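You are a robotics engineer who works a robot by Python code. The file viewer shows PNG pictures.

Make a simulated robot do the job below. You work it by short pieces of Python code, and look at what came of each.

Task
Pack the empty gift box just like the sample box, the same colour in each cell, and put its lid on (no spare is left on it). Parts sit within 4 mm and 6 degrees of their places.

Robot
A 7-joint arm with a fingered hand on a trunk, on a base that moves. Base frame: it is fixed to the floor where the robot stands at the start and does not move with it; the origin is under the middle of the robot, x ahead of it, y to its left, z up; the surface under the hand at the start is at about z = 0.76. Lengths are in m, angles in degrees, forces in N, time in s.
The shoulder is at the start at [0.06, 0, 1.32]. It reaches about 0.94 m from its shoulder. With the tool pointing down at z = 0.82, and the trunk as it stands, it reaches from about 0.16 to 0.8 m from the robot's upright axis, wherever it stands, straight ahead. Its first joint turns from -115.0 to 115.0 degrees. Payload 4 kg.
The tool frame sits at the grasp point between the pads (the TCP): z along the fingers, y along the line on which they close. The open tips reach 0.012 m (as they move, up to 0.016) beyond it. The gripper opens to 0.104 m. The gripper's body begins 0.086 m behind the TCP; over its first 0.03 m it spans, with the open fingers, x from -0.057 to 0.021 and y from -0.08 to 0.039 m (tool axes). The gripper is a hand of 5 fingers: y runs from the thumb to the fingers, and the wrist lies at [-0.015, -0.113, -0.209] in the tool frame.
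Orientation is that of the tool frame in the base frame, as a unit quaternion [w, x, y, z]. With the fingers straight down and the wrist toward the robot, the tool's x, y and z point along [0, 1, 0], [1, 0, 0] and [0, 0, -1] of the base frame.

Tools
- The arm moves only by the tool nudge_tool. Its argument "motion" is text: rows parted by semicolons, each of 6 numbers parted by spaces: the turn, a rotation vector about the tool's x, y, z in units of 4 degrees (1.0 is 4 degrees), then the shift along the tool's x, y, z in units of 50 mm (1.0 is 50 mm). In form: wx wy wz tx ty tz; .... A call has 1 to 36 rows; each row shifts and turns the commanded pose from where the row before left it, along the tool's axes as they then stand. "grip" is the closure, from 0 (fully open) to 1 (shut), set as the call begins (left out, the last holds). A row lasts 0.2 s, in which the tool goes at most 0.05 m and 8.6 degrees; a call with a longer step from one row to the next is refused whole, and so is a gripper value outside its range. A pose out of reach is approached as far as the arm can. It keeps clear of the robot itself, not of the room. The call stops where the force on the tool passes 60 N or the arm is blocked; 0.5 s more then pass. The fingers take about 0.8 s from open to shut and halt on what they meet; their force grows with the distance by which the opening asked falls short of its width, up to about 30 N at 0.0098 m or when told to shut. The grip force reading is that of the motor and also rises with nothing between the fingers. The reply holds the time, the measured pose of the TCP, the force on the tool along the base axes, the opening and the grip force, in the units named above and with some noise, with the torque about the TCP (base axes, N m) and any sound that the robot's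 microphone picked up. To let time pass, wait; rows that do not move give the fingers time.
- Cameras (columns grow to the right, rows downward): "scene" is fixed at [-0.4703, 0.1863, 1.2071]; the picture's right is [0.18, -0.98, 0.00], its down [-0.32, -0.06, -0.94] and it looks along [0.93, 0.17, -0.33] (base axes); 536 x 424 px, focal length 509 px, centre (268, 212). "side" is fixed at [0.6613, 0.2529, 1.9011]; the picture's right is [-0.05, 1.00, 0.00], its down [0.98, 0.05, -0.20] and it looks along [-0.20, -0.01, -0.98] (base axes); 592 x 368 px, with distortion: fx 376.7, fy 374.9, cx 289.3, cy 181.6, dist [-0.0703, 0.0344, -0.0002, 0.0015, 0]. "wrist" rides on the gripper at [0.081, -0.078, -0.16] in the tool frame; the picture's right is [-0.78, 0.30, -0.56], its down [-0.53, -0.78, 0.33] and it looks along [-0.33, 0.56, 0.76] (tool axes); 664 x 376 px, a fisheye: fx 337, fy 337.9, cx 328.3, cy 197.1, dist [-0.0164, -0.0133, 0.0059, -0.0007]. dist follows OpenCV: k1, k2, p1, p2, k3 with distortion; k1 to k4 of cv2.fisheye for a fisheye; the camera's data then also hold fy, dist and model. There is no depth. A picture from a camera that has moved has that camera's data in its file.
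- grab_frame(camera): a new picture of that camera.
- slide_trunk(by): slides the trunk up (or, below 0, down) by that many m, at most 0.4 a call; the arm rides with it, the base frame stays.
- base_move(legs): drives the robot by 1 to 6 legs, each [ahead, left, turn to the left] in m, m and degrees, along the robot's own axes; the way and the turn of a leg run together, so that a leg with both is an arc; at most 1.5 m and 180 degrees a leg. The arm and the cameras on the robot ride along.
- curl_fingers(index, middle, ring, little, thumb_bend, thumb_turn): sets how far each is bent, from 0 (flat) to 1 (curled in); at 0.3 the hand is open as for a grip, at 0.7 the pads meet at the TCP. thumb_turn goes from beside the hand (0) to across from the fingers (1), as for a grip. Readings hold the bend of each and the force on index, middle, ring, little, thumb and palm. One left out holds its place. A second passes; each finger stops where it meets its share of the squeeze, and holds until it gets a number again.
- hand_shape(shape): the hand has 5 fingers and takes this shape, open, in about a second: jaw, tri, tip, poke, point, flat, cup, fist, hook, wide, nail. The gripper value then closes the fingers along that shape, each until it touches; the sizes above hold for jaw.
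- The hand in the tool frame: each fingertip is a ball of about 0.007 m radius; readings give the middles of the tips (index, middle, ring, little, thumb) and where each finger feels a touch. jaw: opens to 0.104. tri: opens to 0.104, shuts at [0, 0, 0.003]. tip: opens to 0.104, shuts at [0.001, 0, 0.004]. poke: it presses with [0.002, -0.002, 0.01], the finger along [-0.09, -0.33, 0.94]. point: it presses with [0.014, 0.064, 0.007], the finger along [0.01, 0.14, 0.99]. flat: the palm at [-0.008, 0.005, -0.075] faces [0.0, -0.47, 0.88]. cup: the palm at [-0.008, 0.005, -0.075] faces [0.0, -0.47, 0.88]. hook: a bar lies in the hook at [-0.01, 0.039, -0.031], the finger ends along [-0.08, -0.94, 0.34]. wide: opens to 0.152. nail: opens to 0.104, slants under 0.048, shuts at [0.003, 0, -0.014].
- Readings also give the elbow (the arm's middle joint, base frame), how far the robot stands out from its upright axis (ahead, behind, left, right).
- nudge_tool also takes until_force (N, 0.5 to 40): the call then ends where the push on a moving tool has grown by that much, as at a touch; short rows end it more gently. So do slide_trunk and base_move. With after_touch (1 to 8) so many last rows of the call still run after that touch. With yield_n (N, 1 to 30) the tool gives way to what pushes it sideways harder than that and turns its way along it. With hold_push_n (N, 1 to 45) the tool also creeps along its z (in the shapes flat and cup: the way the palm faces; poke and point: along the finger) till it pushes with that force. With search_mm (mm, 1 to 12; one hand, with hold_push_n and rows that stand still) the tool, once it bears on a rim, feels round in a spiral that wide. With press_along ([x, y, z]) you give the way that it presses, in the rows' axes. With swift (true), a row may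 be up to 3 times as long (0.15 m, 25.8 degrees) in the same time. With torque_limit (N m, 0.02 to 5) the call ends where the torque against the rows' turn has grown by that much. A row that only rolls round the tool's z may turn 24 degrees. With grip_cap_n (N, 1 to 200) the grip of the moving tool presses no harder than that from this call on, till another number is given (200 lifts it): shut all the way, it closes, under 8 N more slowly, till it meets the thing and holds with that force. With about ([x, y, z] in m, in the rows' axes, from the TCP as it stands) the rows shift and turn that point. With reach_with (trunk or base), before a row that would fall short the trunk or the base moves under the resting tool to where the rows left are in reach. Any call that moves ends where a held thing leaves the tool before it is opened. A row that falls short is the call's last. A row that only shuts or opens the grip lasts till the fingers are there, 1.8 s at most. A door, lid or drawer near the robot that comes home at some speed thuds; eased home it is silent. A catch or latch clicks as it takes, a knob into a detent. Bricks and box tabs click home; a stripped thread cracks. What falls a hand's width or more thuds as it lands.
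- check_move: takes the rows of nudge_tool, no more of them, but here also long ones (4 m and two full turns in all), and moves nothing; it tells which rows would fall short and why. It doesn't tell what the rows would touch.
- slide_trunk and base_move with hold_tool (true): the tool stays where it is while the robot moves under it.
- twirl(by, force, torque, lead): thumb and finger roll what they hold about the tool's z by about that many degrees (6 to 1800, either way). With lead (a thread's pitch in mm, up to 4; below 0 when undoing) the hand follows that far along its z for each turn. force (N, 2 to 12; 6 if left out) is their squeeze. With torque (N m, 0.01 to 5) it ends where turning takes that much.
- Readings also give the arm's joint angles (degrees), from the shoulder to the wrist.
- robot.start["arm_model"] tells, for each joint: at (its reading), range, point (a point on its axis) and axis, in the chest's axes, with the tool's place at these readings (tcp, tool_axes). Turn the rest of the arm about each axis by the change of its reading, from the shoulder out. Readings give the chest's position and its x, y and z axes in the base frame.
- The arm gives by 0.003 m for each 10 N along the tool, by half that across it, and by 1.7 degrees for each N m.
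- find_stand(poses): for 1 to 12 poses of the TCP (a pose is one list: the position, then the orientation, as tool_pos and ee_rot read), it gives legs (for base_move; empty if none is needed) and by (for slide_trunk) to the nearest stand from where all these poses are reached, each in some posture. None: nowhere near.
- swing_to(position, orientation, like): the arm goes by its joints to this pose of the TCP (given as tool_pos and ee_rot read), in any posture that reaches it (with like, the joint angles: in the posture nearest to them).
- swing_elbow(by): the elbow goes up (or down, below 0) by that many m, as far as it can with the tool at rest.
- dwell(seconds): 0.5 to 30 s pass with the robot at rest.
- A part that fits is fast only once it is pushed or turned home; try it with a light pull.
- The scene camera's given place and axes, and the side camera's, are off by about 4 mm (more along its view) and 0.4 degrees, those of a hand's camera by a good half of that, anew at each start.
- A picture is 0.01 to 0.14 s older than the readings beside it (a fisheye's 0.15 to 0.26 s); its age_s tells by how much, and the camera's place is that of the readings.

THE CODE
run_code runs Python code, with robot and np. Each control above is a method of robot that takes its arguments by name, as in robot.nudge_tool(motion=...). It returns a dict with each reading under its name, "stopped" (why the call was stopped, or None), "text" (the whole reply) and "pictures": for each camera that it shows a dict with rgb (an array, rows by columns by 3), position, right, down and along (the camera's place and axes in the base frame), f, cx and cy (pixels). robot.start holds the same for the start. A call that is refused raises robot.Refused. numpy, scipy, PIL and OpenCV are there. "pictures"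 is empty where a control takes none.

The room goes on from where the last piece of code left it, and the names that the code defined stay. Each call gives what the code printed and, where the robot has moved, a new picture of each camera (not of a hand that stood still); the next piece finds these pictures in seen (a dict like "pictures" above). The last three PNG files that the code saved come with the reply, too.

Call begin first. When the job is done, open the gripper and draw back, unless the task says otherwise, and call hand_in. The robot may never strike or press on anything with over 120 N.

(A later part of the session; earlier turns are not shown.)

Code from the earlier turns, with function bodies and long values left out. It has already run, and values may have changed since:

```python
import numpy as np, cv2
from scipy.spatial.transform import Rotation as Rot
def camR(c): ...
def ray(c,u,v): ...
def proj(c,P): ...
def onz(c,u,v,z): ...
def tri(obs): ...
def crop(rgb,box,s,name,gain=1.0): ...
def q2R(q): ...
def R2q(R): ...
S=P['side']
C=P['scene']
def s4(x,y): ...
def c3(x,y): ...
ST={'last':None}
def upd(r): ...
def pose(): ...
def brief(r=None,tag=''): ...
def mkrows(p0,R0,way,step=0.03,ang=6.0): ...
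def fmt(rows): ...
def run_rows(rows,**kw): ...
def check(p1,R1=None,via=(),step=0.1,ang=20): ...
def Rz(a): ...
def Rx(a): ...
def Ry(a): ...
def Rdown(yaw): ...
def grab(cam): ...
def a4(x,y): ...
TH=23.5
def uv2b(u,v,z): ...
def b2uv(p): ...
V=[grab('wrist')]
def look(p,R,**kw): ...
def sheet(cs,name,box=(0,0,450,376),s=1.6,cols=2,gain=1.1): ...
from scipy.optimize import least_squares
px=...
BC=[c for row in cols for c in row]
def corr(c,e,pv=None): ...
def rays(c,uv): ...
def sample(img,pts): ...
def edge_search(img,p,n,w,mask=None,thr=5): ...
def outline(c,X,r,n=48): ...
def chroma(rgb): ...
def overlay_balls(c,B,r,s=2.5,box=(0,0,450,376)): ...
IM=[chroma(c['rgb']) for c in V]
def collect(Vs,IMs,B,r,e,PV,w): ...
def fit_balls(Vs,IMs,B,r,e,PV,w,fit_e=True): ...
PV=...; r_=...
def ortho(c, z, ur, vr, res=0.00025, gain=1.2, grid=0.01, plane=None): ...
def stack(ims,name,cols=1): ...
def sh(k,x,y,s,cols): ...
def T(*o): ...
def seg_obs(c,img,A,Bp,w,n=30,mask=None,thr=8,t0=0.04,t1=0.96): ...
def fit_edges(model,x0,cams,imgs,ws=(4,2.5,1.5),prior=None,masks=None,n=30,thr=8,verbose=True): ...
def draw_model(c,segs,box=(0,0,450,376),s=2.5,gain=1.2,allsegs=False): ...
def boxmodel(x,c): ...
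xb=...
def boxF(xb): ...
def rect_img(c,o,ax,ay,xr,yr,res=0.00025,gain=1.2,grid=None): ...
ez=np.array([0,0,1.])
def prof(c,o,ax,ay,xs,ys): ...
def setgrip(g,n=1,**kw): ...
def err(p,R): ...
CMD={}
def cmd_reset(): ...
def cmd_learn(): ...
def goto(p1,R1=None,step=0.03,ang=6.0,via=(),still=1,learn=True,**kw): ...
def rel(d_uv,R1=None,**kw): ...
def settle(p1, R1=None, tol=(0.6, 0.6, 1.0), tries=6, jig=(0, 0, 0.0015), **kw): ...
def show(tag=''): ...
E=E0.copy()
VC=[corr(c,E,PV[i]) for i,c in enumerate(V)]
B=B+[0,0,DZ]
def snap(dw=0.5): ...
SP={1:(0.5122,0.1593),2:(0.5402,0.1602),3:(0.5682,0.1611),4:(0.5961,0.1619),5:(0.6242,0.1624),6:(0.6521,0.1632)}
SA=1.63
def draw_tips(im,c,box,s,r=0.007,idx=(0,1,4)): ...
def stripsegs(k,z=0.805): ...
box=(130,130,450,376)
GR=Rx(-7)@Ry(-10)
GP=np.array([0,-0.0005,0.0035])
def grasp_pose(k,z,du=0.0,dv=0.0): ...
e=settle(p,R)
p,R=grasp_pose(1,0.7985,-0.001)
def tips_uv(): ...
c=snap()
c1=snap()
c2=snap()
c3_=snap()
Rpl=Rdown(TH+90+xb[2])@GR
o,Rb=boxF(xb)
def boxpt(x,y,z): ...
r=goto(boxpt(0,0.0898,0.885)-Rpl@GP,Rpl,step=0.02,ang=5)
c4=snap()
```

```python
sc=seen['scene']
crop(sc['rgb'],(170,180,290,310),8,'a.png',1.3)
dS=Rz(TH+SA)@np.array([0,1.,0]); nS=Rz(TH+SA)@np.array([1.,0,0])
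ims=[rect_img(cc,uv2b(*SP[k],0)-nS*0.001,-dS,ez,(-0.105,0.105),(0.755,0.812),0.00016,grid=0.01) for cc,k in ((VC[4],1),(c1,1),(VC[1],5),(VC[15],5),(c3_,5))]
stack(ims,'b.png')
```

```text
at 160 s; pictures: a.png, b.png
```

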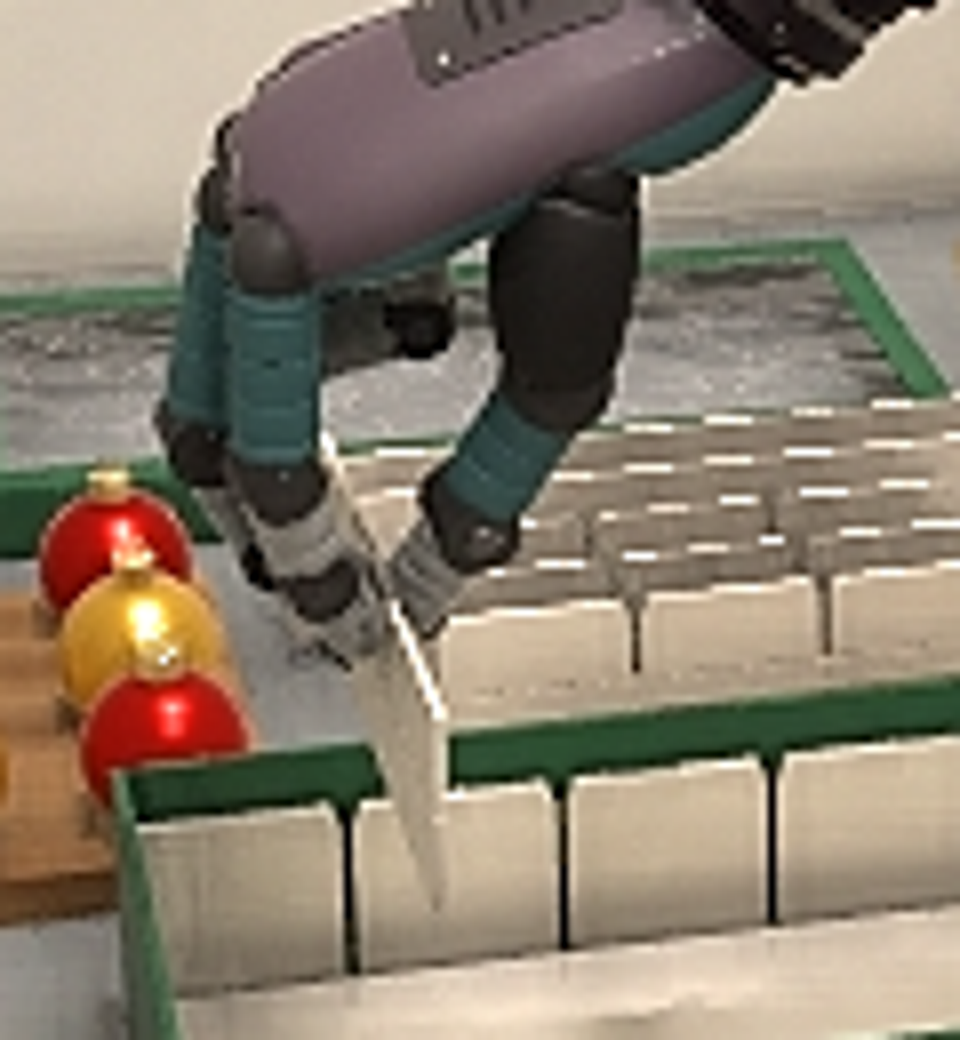

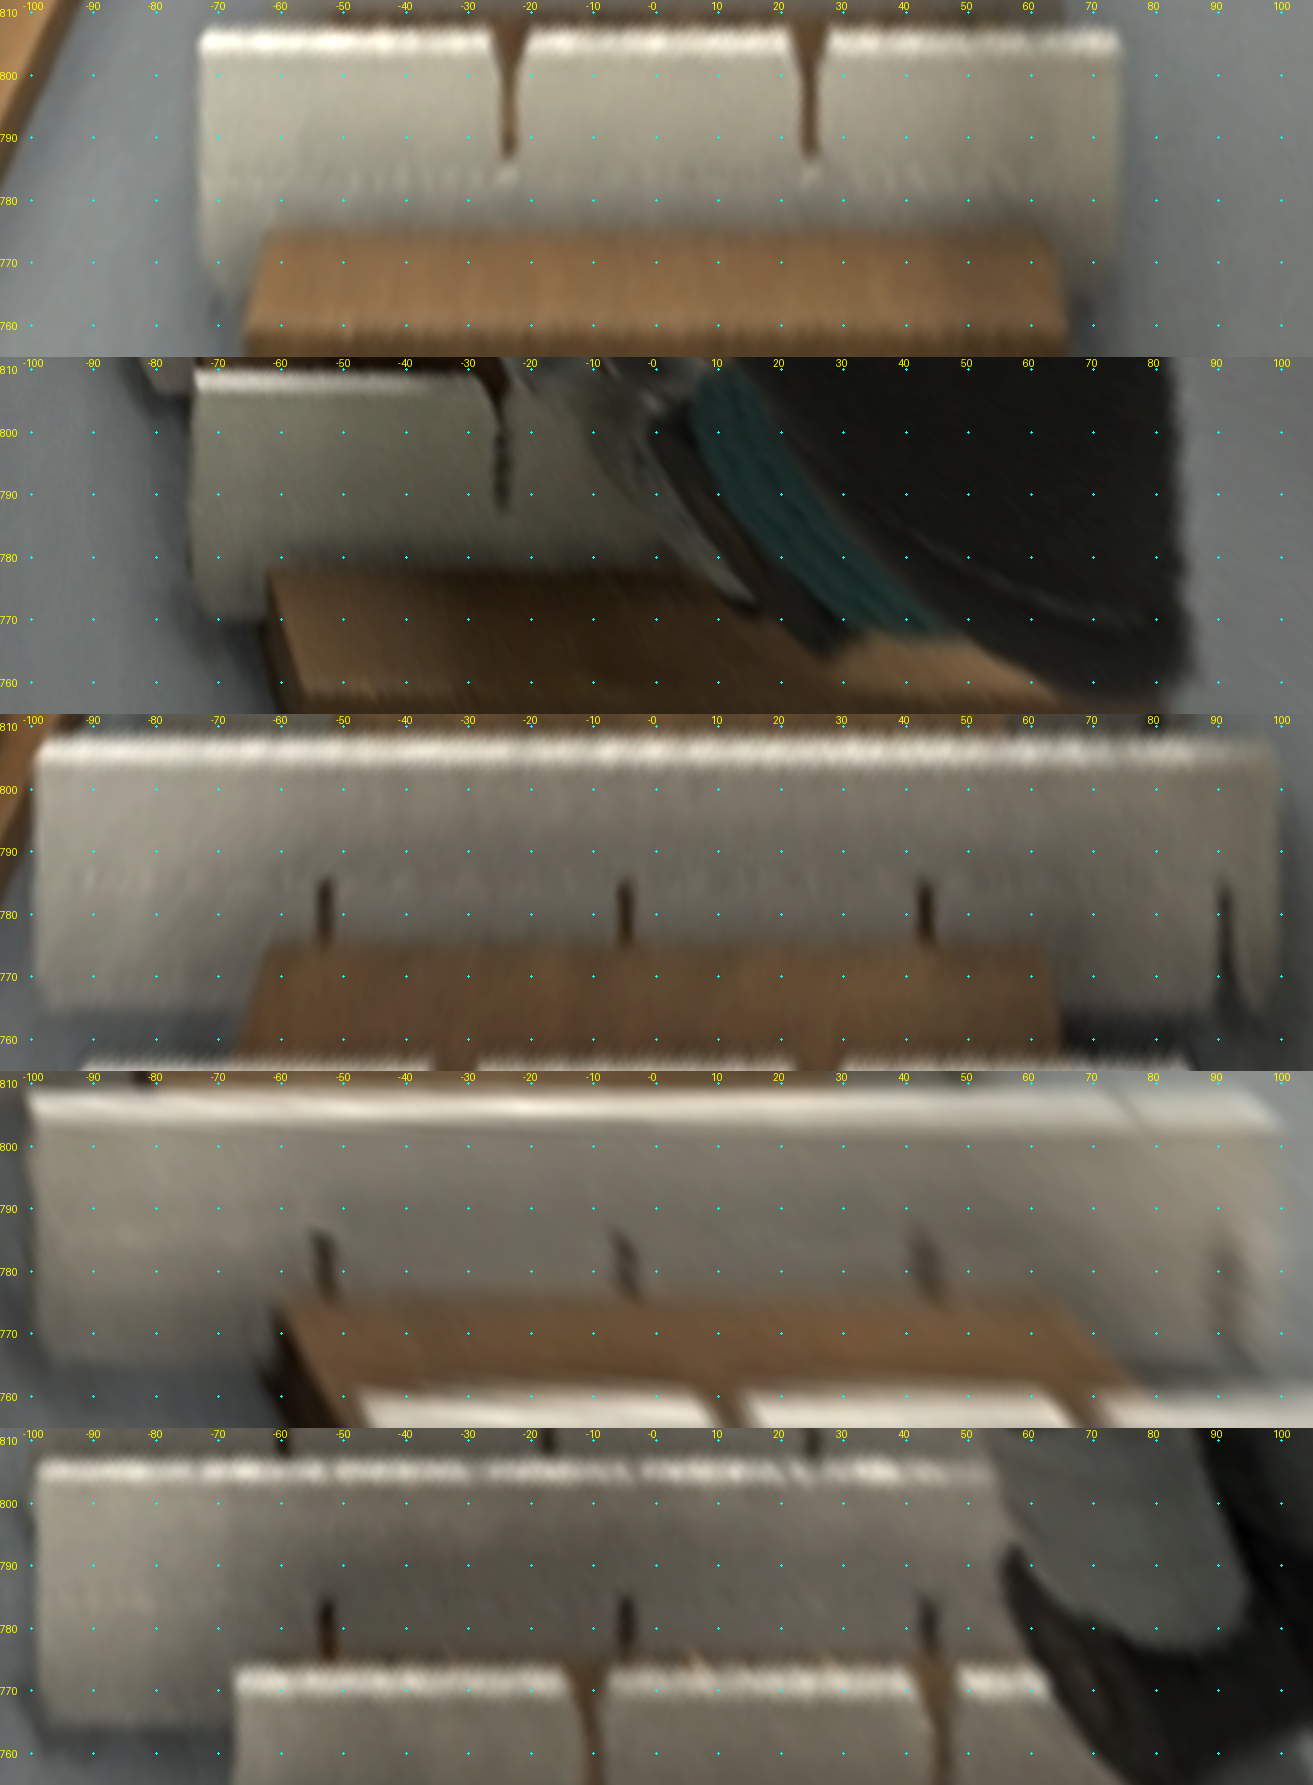

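```python
lib5=r'''
CT=np.array([0.081,-0.078,-0.16])
def to_tool(c):
    # camera data in the tool frame (constant mounting)
    d=dict(c); d['position']=CAMT['p']; d['right'],d['down'],d['along']=CAMT['R']; return d
def strip_T(x):
    R=GR.T@Rot.from_rotvec(np.radians(x[:3])).as_matrix(); t=GP+GR.T@np.array(x[3:6])/1000+R@np.array([0,0,-0.006]); return R,t
def short_model(x,c=None):
    R,t=strip_T(x); F=lambda *p:t+R@np.array(p)/1000; L=73.4
    return [(F(28,1,0),F(L,1,0),True),(F(L,1,0),F(L,1,32),True),(F(L-2,-1,40),F(22,-1,40),True),(F(L,0,32),F(L-2,0,40),True),
            (F(25.2,1,9),F(25.2,1,20),False),(F(22.8,-1,9),F(22.8,-1,20),False),(F(27.2,1,0),F(25.2,1,8),False),(F(20.8,-1,0),F(22.8,-1,8),False),(F(20.8,1,0),F(-20,1,0),False),(F(28,-1,0),F(L,-1,0),False)]
'''
open('lib5.py','w').write(lib5); exec(lib5)
# mounting of the camera in the tool frame, as a mean over the stored views
ps=[];Rs=[]
for c in V[1:]:
    cc=corr(c,E); R=q2R(c['ee_rot']); ps.append(R.T@(cc['position']-np.array(c['tool_pos']))); Rs.append(camR(cc)@R)
CAMT={'p':np.mean(ps,0),'R':Rot.from_matrix(np.array(Rs)).mean().as_matrix()}
print(CAMT,np.std(ps,0)*1000,np.degrees((Rot.from_matrix(np.array(Rs))*Rot.from_matrix(CAMT['R']).inv()).as_rotvec()).std(0))
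r=goto(uv2b(0.235,0.25,0.885)-Rpl@GP,Rpl,step=0.015); show()
c5=snap()
x0=np.zeros(6)
bx=(180,160,360,310)
stack([draw_model(to_tool(c),short_model(x0),bx,5,allsegs=True) for c in (c4,c5)],'a.png',2)
```

```text
{'p': array([ 0.0834, -0.0781, -0.164 ]), 'R': array([[-0.7746,  0.3006, -0.5565],
       [-0.5385, -0.7748,  0.3311],
       [-0.3317,  0.5562,  0.762 ]])} [1.3344 1.4207 0.6408] [0.0924 0.0839 0.0704]
  (pose off from command by [ 5.7597 -0.2051  0.2179] )
 uvz [240.151  249.8637 888.7   ] F(uvz) [0.  0.3 1.1] w 0.0 gf 10.1 ff [3.3, 4.4, 0.1, 0.1, 7.7, 0.0] stop None
    touch: [[0.0087, 0.001, 0.0027], [-0.0077, -0.0001, 0.0034], -, -, [0.001, -0.0018, 0.0023]]
at 165 s; pictures: scene, wrist, side, a.png
```

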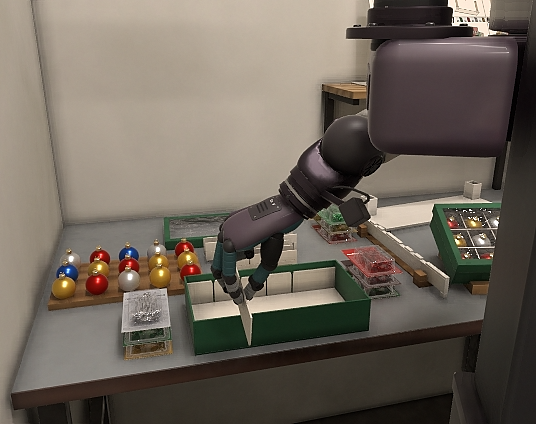

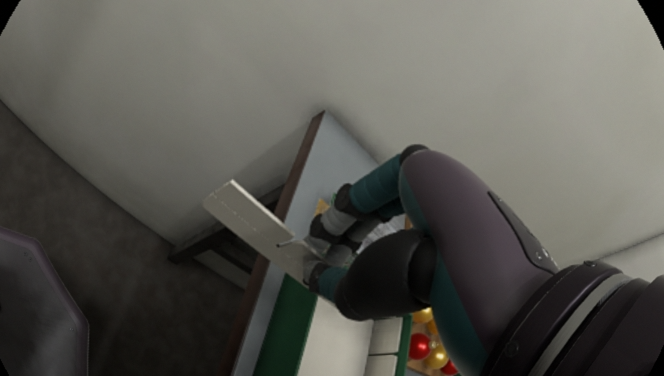

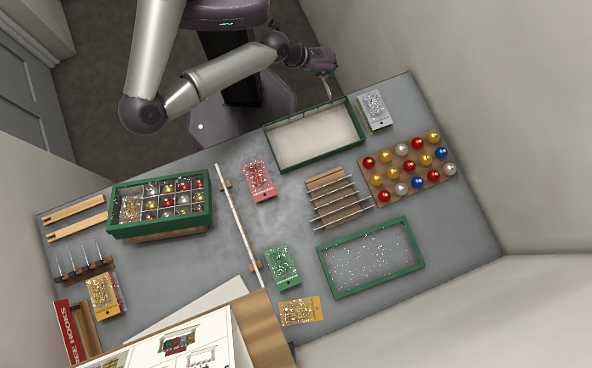

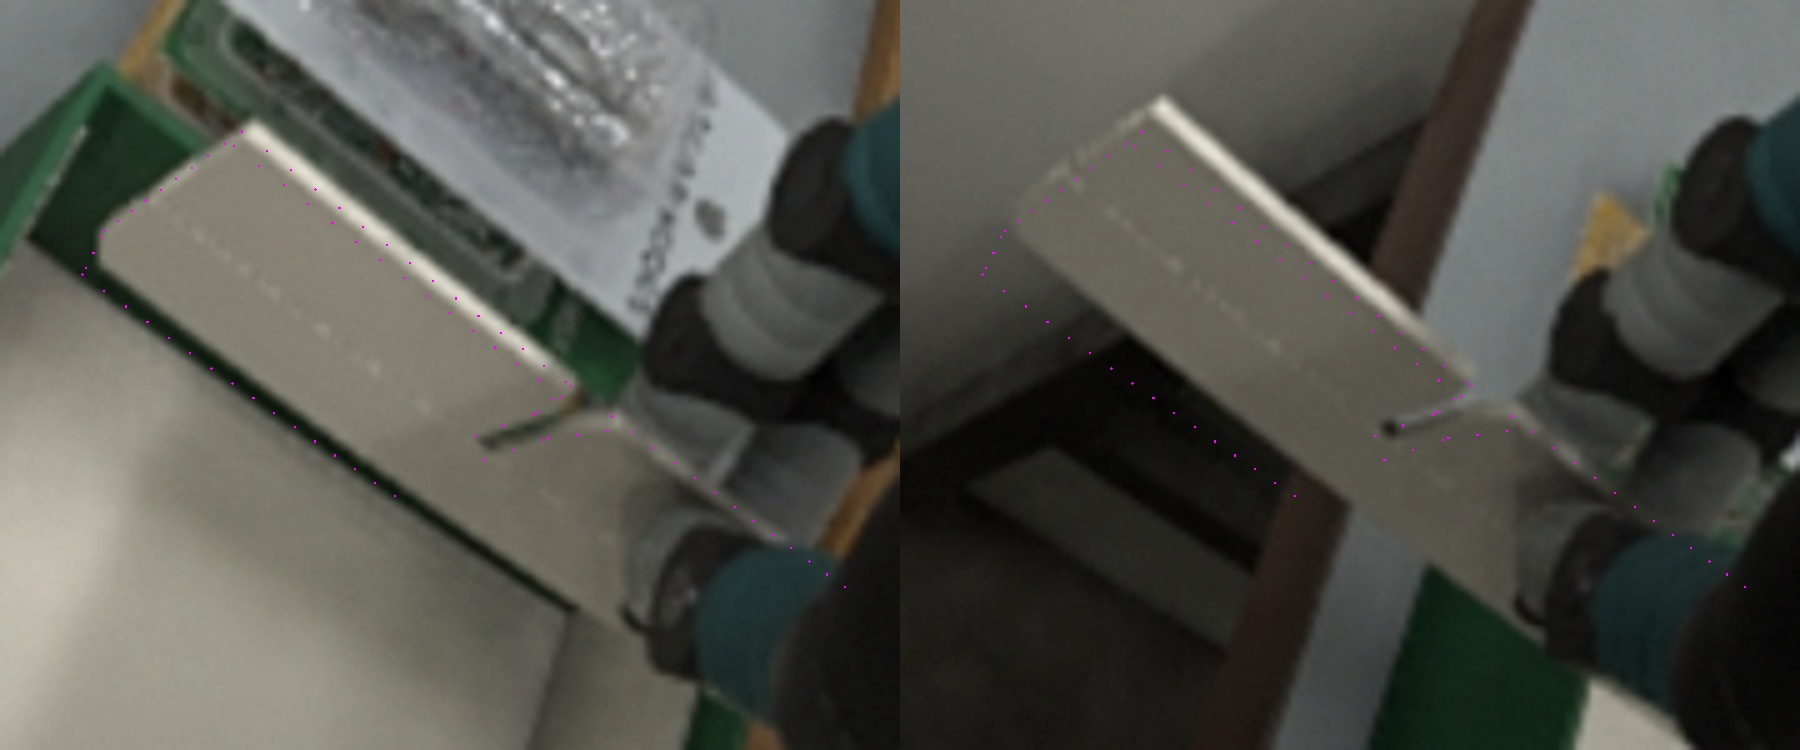

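```python
for i,c in enumerate(V[1:]):
    R=q2R(c['ee_rot']); Rc_=camR(c).T@CAMT['R']
    print(i+1,(R.T@(np.array(c['position'])-np.array(c['tool_pos']))*1000).round(1),'yaw',round(np.degrees(np.arctan2(R[1,1],R[0,1]))-TH))
g=robot.grab_frame(camera='wrist'); print(g.keys()); print(g['text']); print({k:v for k,v in g['pictures']['wrist'].items() if k!='rgb'})
print(ST['last']['text'])
```

```text
1 [  80.   -78.4 -161. ] yaw 0
2 [  82.   -77.5 -161.3] yaw 0
3 [  81.9  -77.8 -159.9] yaw 0
4 [  82.2  -79.1 -160.6] yaw 0
5 [  82.7  -77.6 -161. ] yaw 0
6 [  83.3  -77.7 -160.7] yaw 0
7 [  82.5  -77.2 -161.2] yaw 45
8 [  80.7  -77.6 -160.7] yaw 90
9 [  80.1  -76.1 -161.6] yaw 90
10 [  80.2  -76.7 -161.4] yaw 90
11 [  80.8  -78.1 -159.5] yaw 45
12 [  81.6  -77.8 -160.9] yaw -45
13 [  78.   -79.6 -161.2] yaw -90
14 [  80.4  -81.3 -160.4] yaw -90
15 [  80.3  -81.  -162.2] yaw -46
dict_keys(['stopped', 'text', 'taken', 'pictures'])
taken
{'position': array([0.0622, 0.1969, 1.0229]), 'right': array([0.5214, 0.4679, 0.7135]), 'down': array([ 0.8381, -0.438 , -0.3251]), 'along': array([ 0.1604,  0.7675, -0.6206]), 'f': 337.0, 'cx': 328.3, 'cy': 197.1, 'fy': 337.9, 'dist': array([-0.0164, -0.0133,  0.0059, -0.0007]), 'model': 'fisheye', 'age_s': 0.225}
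time: 164.6
tool_pos: [0.1206, 0.3249, 0.8888]
ee_rot: [0.073, -0.203, 0.973, 0.077]
wrist_force: [-0.4, 0.5, 0.1]
mean force: [-0.01, 0.06, -0.14]
torque: [0.01, 0.0, -0.03]
gripper_width: 0.0
gripper_force: 10.0
shape: tri
bend: [0.7, 0.71, 1.0, 1.0, 0.7, 1.0]
finger forces: [3.6, 4.2, 0.1, 0.1, 7.8, 0.0]
fingertips: [[0.0078, 0.0062, 0.0042], [-0.008, 0.0056, 0.0029], [-0.0245, -0.0035, -0.0653], [-0.037, -0.0058, -0.0707], [-0.0007, -0.0071, 0.0034]]
touch: [[0.0077, 0.0007, 0.0025], [-0.0078, 0.0005, 0.0025], -, -, [0.0001, -0.0008, 0.0034]]
joint angles: [11.7, 113.1, 47.0, 126.4, 11.7, -37.5, -146.9]
elbow: [0.3762, -0.0647, 1.1766]
trunk travel left (down, up): [-0.895, 0.095]
robot x, y, heading: [-0.0037, 0.0025, 0.0]
stands out: [0.46, 0.276, 0.369, 0.276]
chest position: [0.0021, 0.0007, 1.314]
chest axes: [[1.0, 0.0, -0.0011], [0.0, 1.0, -0.001], [0.0011, 0.001, 1.0]]
at 165 s; pictures: none, as the robot has not moved
```

```python
def from_tool(c):
    d=dict(c); R=q2R(c['ee_rot']); d['position']=np.array(c['tool_pos'])+R@CAMT['p']; d['right'],d['down'],d['along']=CAMT['R']@R.T; return d
Vt=[from_tool(c) for c in V[1:]]
Bt,rt,Et,PVt=B.copy(),r_,np.zeros(6),np.zeros((15,6))
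for w in (3,2): Bt,rt,Et,PVt=fit_balls(Vt,IM[1:],Bt,rt,Et,PVt,w)
print('tool-based',np.degrees(Et[:3]),Et[3:]*1000,np.degrees(PVt[:,:3]).std(0),PVt[:,3:].std(0)*1000)
print('cam-based',np.degrees(PV[:,:3]).std(0),PV[:,3:].std(0)*1000)
Vc2=[corr(c,E) for c in V[1:]]
for i in range(15):
    a=corr(Vt[i],Et,PVt[i]); b=VC[i+1]
    # compare where the tray centre is seen: shift needed, in mm
    X=B.mean(0); L=np.linalg.norm(X-b['position'])
    print(i+1,'cam-data err px',(proj(Vc2[i],X)-proj(b,X)).round(2),'tool err px',(proj(corr(Vt[i],Et),Bt.mean(0))-proj(a,Bt.mean(0))).round(2))
```

```text
obs 114 3751 rms 0.4053046159641527
obs 120 3970 rms 0.3903674712557251
tool-based [ 0.0889 -0.0386 -0.0046] [0.6812 0.1343 0.2028] [0.0475 0.0459 0.0222] [0.2124 0.187  0.1376]
cam-based [0.0448 0.0388 0.0436] [0.1363 0.2703 0.1517]
1 cam-data err px [-0.01 -1.04] tool err px [0.07 0.01]
2 cam-data err px [ 0.39 -0.09] tool err px [ 0.48 -0.77]
3 cam-data err px [-0.39 -0.07] tool err px [-0.32 -0.21]
4 cam-data err px [-0.61 -0.23] tool err px [-0.56  0.07]
5 cam-data err px [-0.86  1.14] tool err px [-0.84 -0.73]
6 cam-data err px [-0.06  0.8 ] tool err px [0.08 0.74]
7 cam-data err px [0.46 0.29] tool err px [ 0.58 -0.11]
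8 cam-data err px [ 0.52 -0.83] tool err px [-0.2  -0.28]
9 cam-data err px [-0.01  0.46] tool err px [0.33 0.49]
10 cam-data err px [0.08 0.16] tool err px [ 0.52 -0.19]
11 cam-data err px [0.71 0.23] tool err px [-0.67  0.99]
12 cam-data err px [-0.24  0.77] tool err px [0.2  0.05]
13 cam-data err px [0. 0.] tool err px [0. 0.]
14 cam-data err px [-0.14 -0.87] tool err px [-0.35 -0.36]
15 cam-data err px [ 0.49 -0.61] tool err px [0.68 0.26]
at 165 s; pictures: none, as the robot has not moved
```

```python
CAMT['p']=CAMT['p']+CAMT['R'].T@(Et[3:]*0.5)
r=goto(boxpt(-0.02,0.0898,0.885)-Rpl@GP,Rpl,step=0.012); show()
c6=snap(); c7=snap(2.0)
def fit_hand(cs,model,x0,prior=(10,10,10,3,0.5,3),ws=(5,3,2,1.5)):
    cams=[to_tool(c) for c in cs]; nomask=[np.zeros((376,664),np.uint8)]*len(cs)
    return fit_edges(model,x0,cams,[chroma(c['rgb']) for c in cs],ws=ws,prior=prior,masks=nomask,thr=6)
xs_=[]
for c,x0 in ((c3_,[-3,0,0,0,0,0]),(c4,[-2,0,0,0,0,0]),(c5,[-7,0,1,0,0,0]),(c6,[-7,0,1,0,0,0]),(c7,[-7,0,1,0,0,0])):
    x=fit_hand([c],short_model,np.array(x0,float)); xs_.append(x); print(x.round(2))
stack([draw_model(to_tool(c),short_model(x),bx,5,allsegs=True) for c,x in zip((c4,c5,c6,c7),xs_[1:])],'a.png',2)
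```

```text
uvz [357.1975 267.0139 889.    ] F(uvz) [ 0.6 -0.1  0.2] w 0.0 gf 10.1 ff [3.5, 4.5, 0.0, 0.1, 8.1, 0.0] stop None
    touch: [[0.0081, 0.0007, 0.0032], [-0.0083, 0.0003, 0.0029], -, -, [0.0, -0.0015, 0.0036]]
edges 4 pts 111 rms 0.27
[-3.93 -0.24  1.84 -0.33 -0.    0.26]
edges 4 pts 119 rms 0.26
[-1.13  0.95  0.16  0.06  0.06 -1.75]
edges 4 pts 98 rms 0.19
[-5.74 -1.82  4.35  0.26 -0.04  0.84]
edges 4 pts 120 rms 0.20
[-3.34  0.15  2.63  0.2   0.08 -1.91]
edges 4 pts 120 rms 0.21
[-3.33  0.13  2.61  0.24  0.08 -1.95]
at 170 s; pictures: scene, wrist, side, a.png
```

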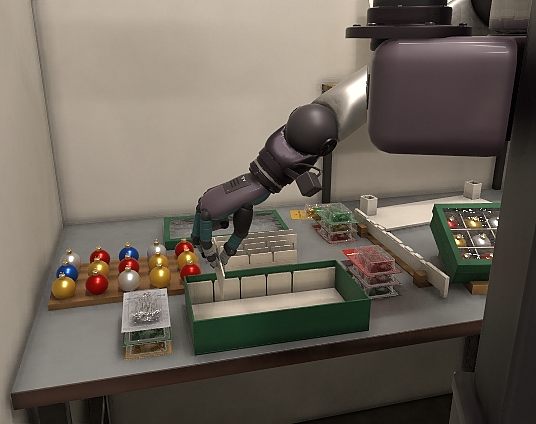

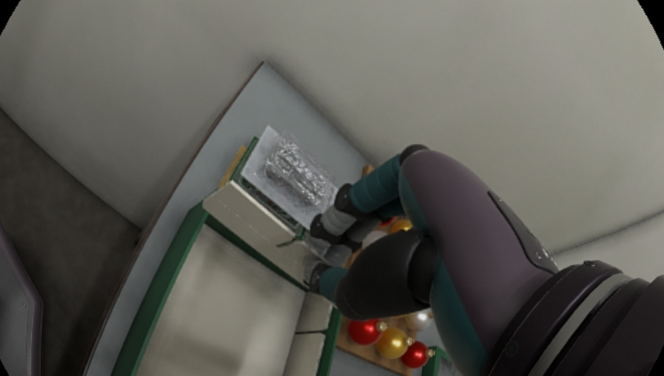

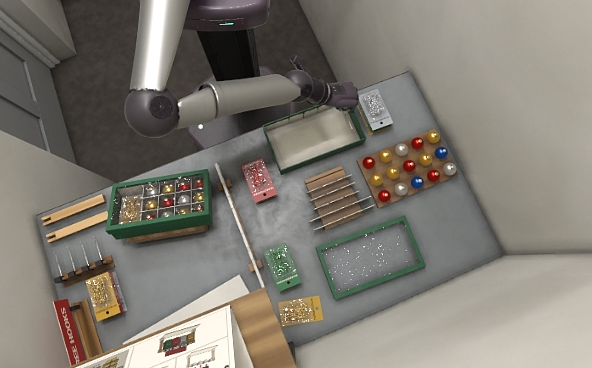

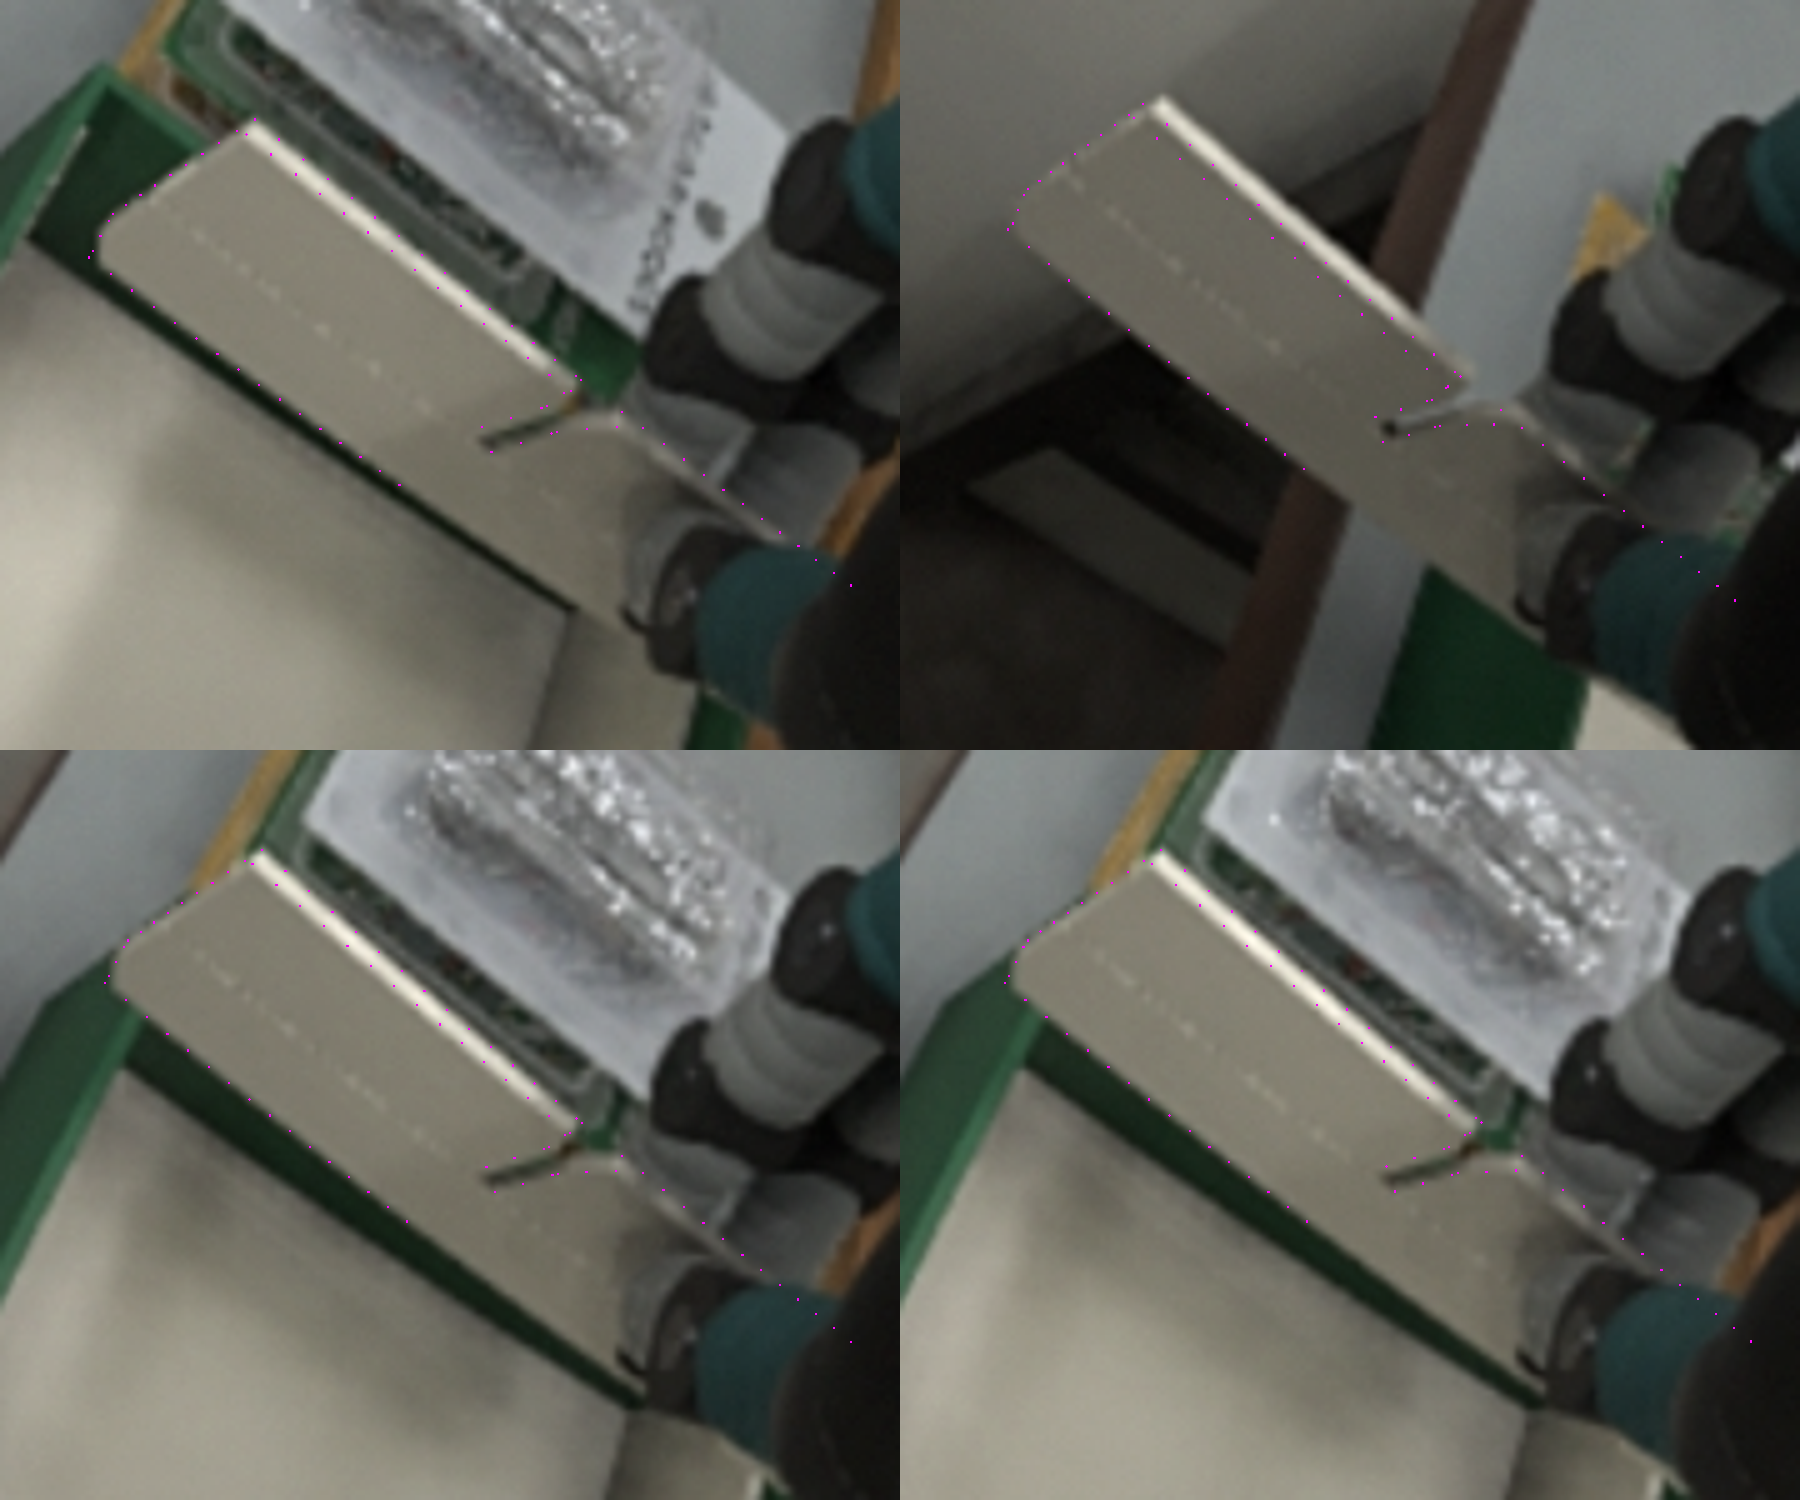

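```python
def rays(c,uv):
    uv=np.asarray(uv,float); fy=c.get('fy',c['f']); x=(uv[:,0]-c['cx'])/c['f']; y=(uv[:,1]-c['cy'])/fy; m=c.get('model')
    if m=='fisheye':
        td=np.hypot(x,y); k=c['dist']; t=td.copy()
        for _ in range(10): t=td/(1+k[0]*t**2+k[1]*t**4+k[2]*t**6+k[3]*t**8)
        s=np.sin(t)/np.maximum(td,1e-12); return np.stack([s*x,s*y,np.cos(t)],1)
    if m=='radial' and len(uv):
        p=cv2.undistortPoints(uv[:,None,:],np.array([[c['f'],0,c['cx']],[0,fy,c['cy']],[0,0,1.]]),np.array(c['dist'],float))[:,0]; x,y=p[:,0],p[:,1]
    d=np.stack([x,y,np.ones_like(x)],1); return d/np.linalg.norm(d,axis=1)[:,None]
def box_outer(c):
    o,R=boxF(xb); F=lambda *p:o+R@np.array(p); W,L,z=0.077,0.140,xb[5]; cp=R.T@(np.array(c['position'])-o); segs=[]
    for s in (1,-1):
        if s*cp[0]<W: segs.append((F(s*W,-L,z),F(s*W,L,z),True))
        else: segs.append((F(s*(W-.003),-L,z),F(s*(W-.003),L,z),True))
        if s*cp[1]<L: segs.append((F(-W,s*L,z),F(W,s*L,z),True))
        elif s*cp[1]>L+0.05: segs.append((F(-W,s*(L-.003),z),F(W,s*(L-.003),z),True))
    if cp[0]<-W:
        for s in (1,-1): segs.append((F(-W,s*L,0.762),F(-W,s*L,z),s*cp[1]<L))
    return segs
def calib_fixed(c0,e0):
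    img=chroma(c0['rgb']); e=np.array(e0,float)
    for w in (3,2,1.5,1.2):
        c=corr(c0,e); ob=[]; os_=[]
        for bi,X in enumerate(B):
            if BC[bi] not in 'RB': continue
            p,n=outline(c,X,0.0197,32); q,ok=edge_search(img,p,n,w,None,15)
            cp=c['position']; dist=np.linalg.norm(B-cp,axis=1); rr=rays(c,q)@camR(c)
            for bj in range(15):
                if bj!=bi and dist[bj]<dist[bi]+0.02: ok&=np.arccos(np.clip(rr@((B[bj]-cp)/dist[bj]),-1,1))>np.arcsin(0.021/dist[bj])
                cap=B[bj]+[0,0,0.025]-cp; ok&=np.arccos(np.clip(rr@(cap/np.linalg.norm(cap)),-1,1))>0.008/np.linalg.norm(cap)
            if bi==0 and c0.get('model') is None: continue
            ob.append((X,rays(c,q[ok])))
        for A,Bp,vis in box_outer(c):
            if vis: os_.append((A,Bp,rays(c,seg_obs(c,img,A,Bp,w,40,None,15))))
        def res(e):
            c=corr(c0,e); R=camR(c); cp=c['position']; out=[]
            for X,rr in ob:
                d=R@(X-cp); L=np.linalg.norm(d); out.append((np.arccos(np.clip(rr@(d/L),-1,1))-np.arcsin(0.0197/L))*c['f'])
            for A,Bp,rr in os_:
                n=R@np.cross(A-cp,Bp-cp); out.append(rr@(n/np.linalg.norm(n))*c['f'])
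            o=np.concatenate(out); o=np.sign(o)*np.sqrt(2*0.3**2*np.log1p((o/0.3)**2/2))
            return np.r_[o,e[:3]/0.01,e[3:]/0.008]
        s=least_squares(res,e,x_scale=0.001); e=s.x
    print('rms',np.sqrt(np.mean(s.fun[:-6]**2)),len(s.fun),np.degrees(e[:3]),e[3:]*1000); return e
def pre(c0,pts):
    def res(e): return np.r_[np.concatenate([proj(corr(c0,e),X)-np.array(uv) for X,uv in pts]),e[:3]/0.01,e[3:]/0.008]
    return least_squares(res,np.zeros(6),x_scale=0.001).x
zr=xb[5]
eS=pre(S,[(B[i],s4(*px[i//5][i%5])) for i in range(15)]+[(boxpt(-.077,.14,zr),s4(468,143)),(boxpt(-.077,-.14,zr),s4(132,263)),(boxpt(.077,-.14,zr),s4(205,455)),(boxpt(.077,.14,zr),s4(543,317))])
eC=pre(C,[(B[4],c3(101,323)),(B[3],c3(201,312)),(boxpt(-.077,.14,zr),c3(490,424)),(boxpt(-.077,-.14,zr),c3(1021,357)),(boxpt(.077,-.14,zr),c3(921,240)),(boxpt(.077,.14,zr),c3(462,288))])
eS=calib_fixed(S,eS); eC=calib_fixed(C,eC)
Sc=corr(S,eS); Cc=corr(C,eC)
allst=sum([stripsegs(k) for k in SP],[])
stack([draw_model(Cc,box_outer(Cc)+allst,(160,220,390,365),5),draw_model(Sc,box_outer(Sc)+allst,(245,85,400,240),5)],'a.png',2)
```

```text
rms 0.28179882938244066 346 [-0.1561 -0.1003 -0.4683] [ 1.1537 -1.4984 -6.7281]
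rms 0.2621147618336067 320 [-0.0439  0.1054  0.03  ] [ 4.5311 -5.0732  0.3121]
at 170 s; pictures: none, as the robot has not moved
```

View /workdir/runs/start0/a.png

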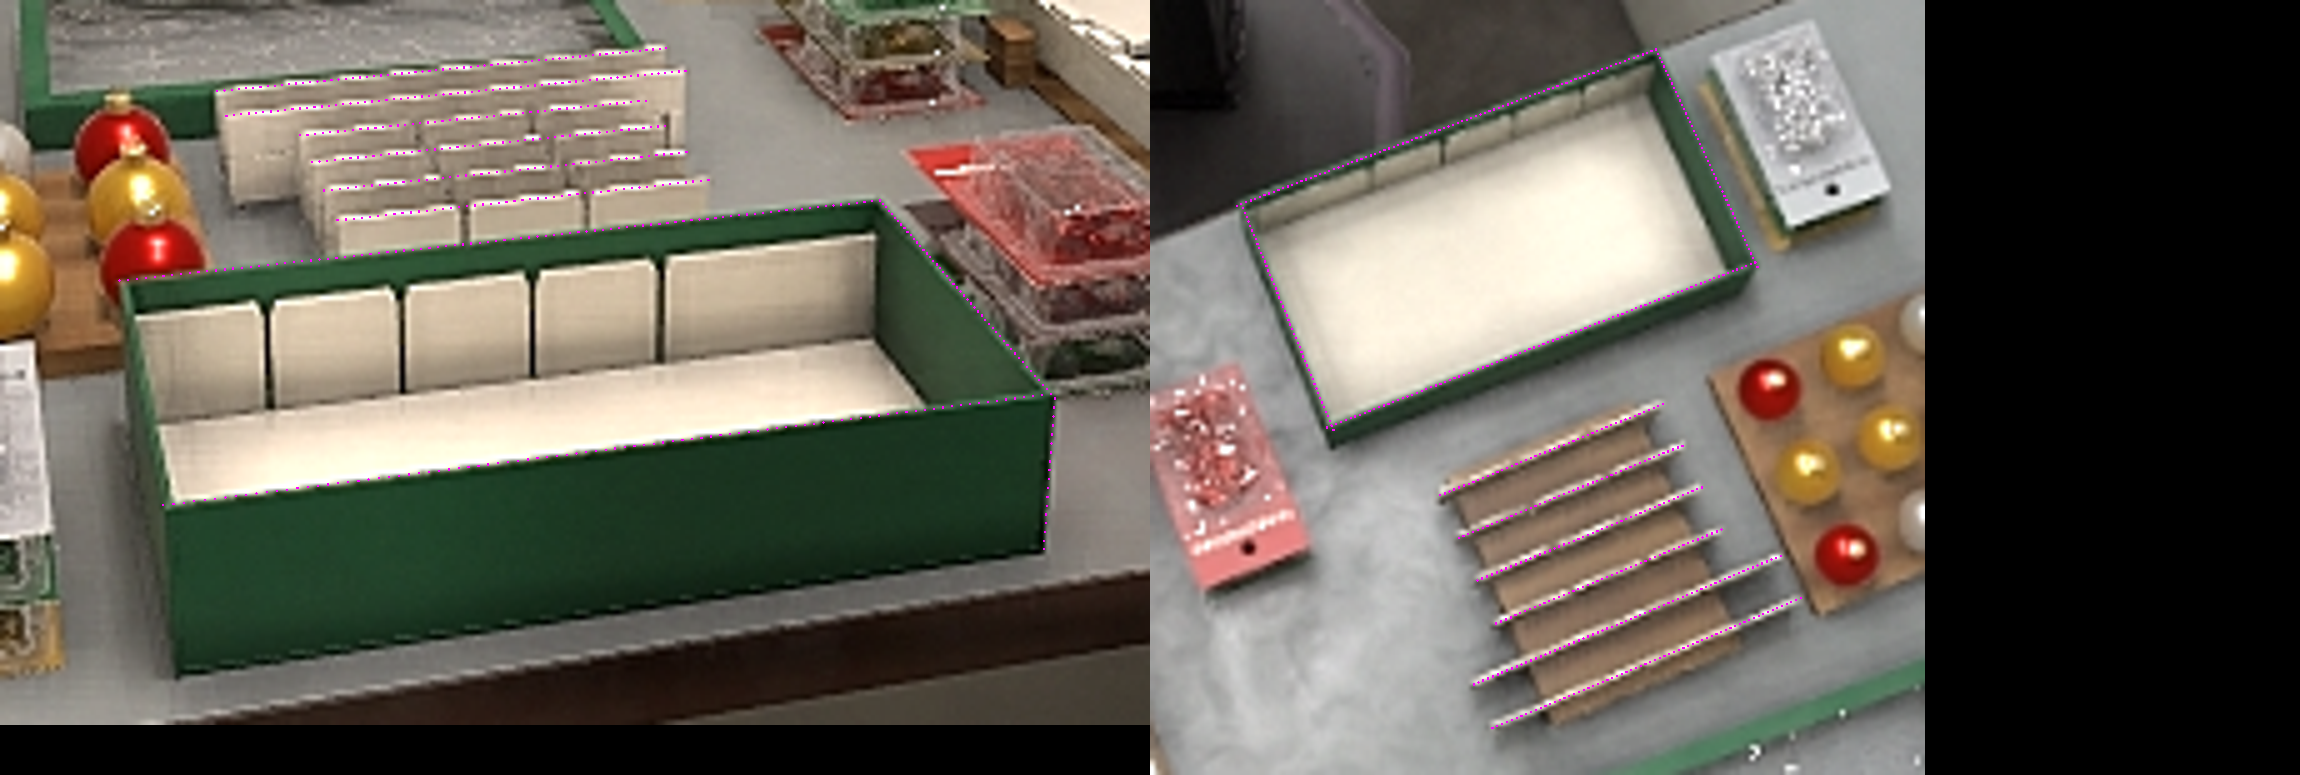

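```python
def snap(dw=0.5):
    if dw: upd(robot.dwell(seconds=dw))
    c=corr(grab('wrist'),E); r=ST['last']
    c['tool_pos']=np.array(r['tool_pos']); c['ee_rot']=r['ee_rot']; c['tips']=np.array(r['fingertips'])
    # best tool pose: mean of tool reading, camera data and command
    Ra=q2R(r['ee_rot']); Rb_=camR(c).T@CAMT['R']; pa=c['tool_pos']; pb=c['position']-Rb_@CAMT['p']
    R=Rot.from_matrix(np.array([Ra,Rb_])).mean().as_matrix(); ps=[pa,pb]
    if np.linalg.norm(CMD['p']-pa)<0.003: ps.append(CMD['p'])
    p=np.mean(ps,0); c['p']=p; c['R']=R; c['position']=p+R@CAMT['p']; c['right'],c['down'],c['along']=CAMT['R']@R.T
    return c
def fixed(name,n=3):
    cs=[grab(name) for _ in range(n)]; c=corr(cs[0],eC if name=='scene' else eS); c['rgb']=np.mean([k['rgb'] for k in cs],0).astype(np.uint8); return c
def strip_world(x,c):
    R,t=strip_T(x); return c['R']@R, c['p']+c['R']@t
def full_short(R,t):
    F=lambda *p:t+R@np.array(p)/1000; L=73.4
    return [(F(-L,0,0),F(L,0,0),True),(F(L,0,0),F(L,0,32),True),(F(-L,0,0),F(-L,0,32),True),(F(L-2,0,40),F(-L+2,0,40),True)]
def around(c,X,w,h): 
    q=proj(c,X); return (int(q[0]-w/2),int(q[1]-h/2),int(q[0]+w/2),int(q[1]+h/2))
c8=snap(); sc=fixed('scene'); sd=fixed('side')
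x=fit_hand([c8],short_model,xs_[-1]); print(x)
R,t=strip_world(x,c8); segs=full_short(R,t)
stack([draw_model(sc,segs,around(sc,t-ez*.02,70,80),12),draw_model(sd,segs,around(sd,t,70,80),12)],'a.png',2)
```

```text
edges 4 pts 120 rms 0.20
[-3.3119  0.0327  2.6105  0.288   0.0864 -2.0405]
at 170 s; pictures: scene, wrist, side, a.png
```

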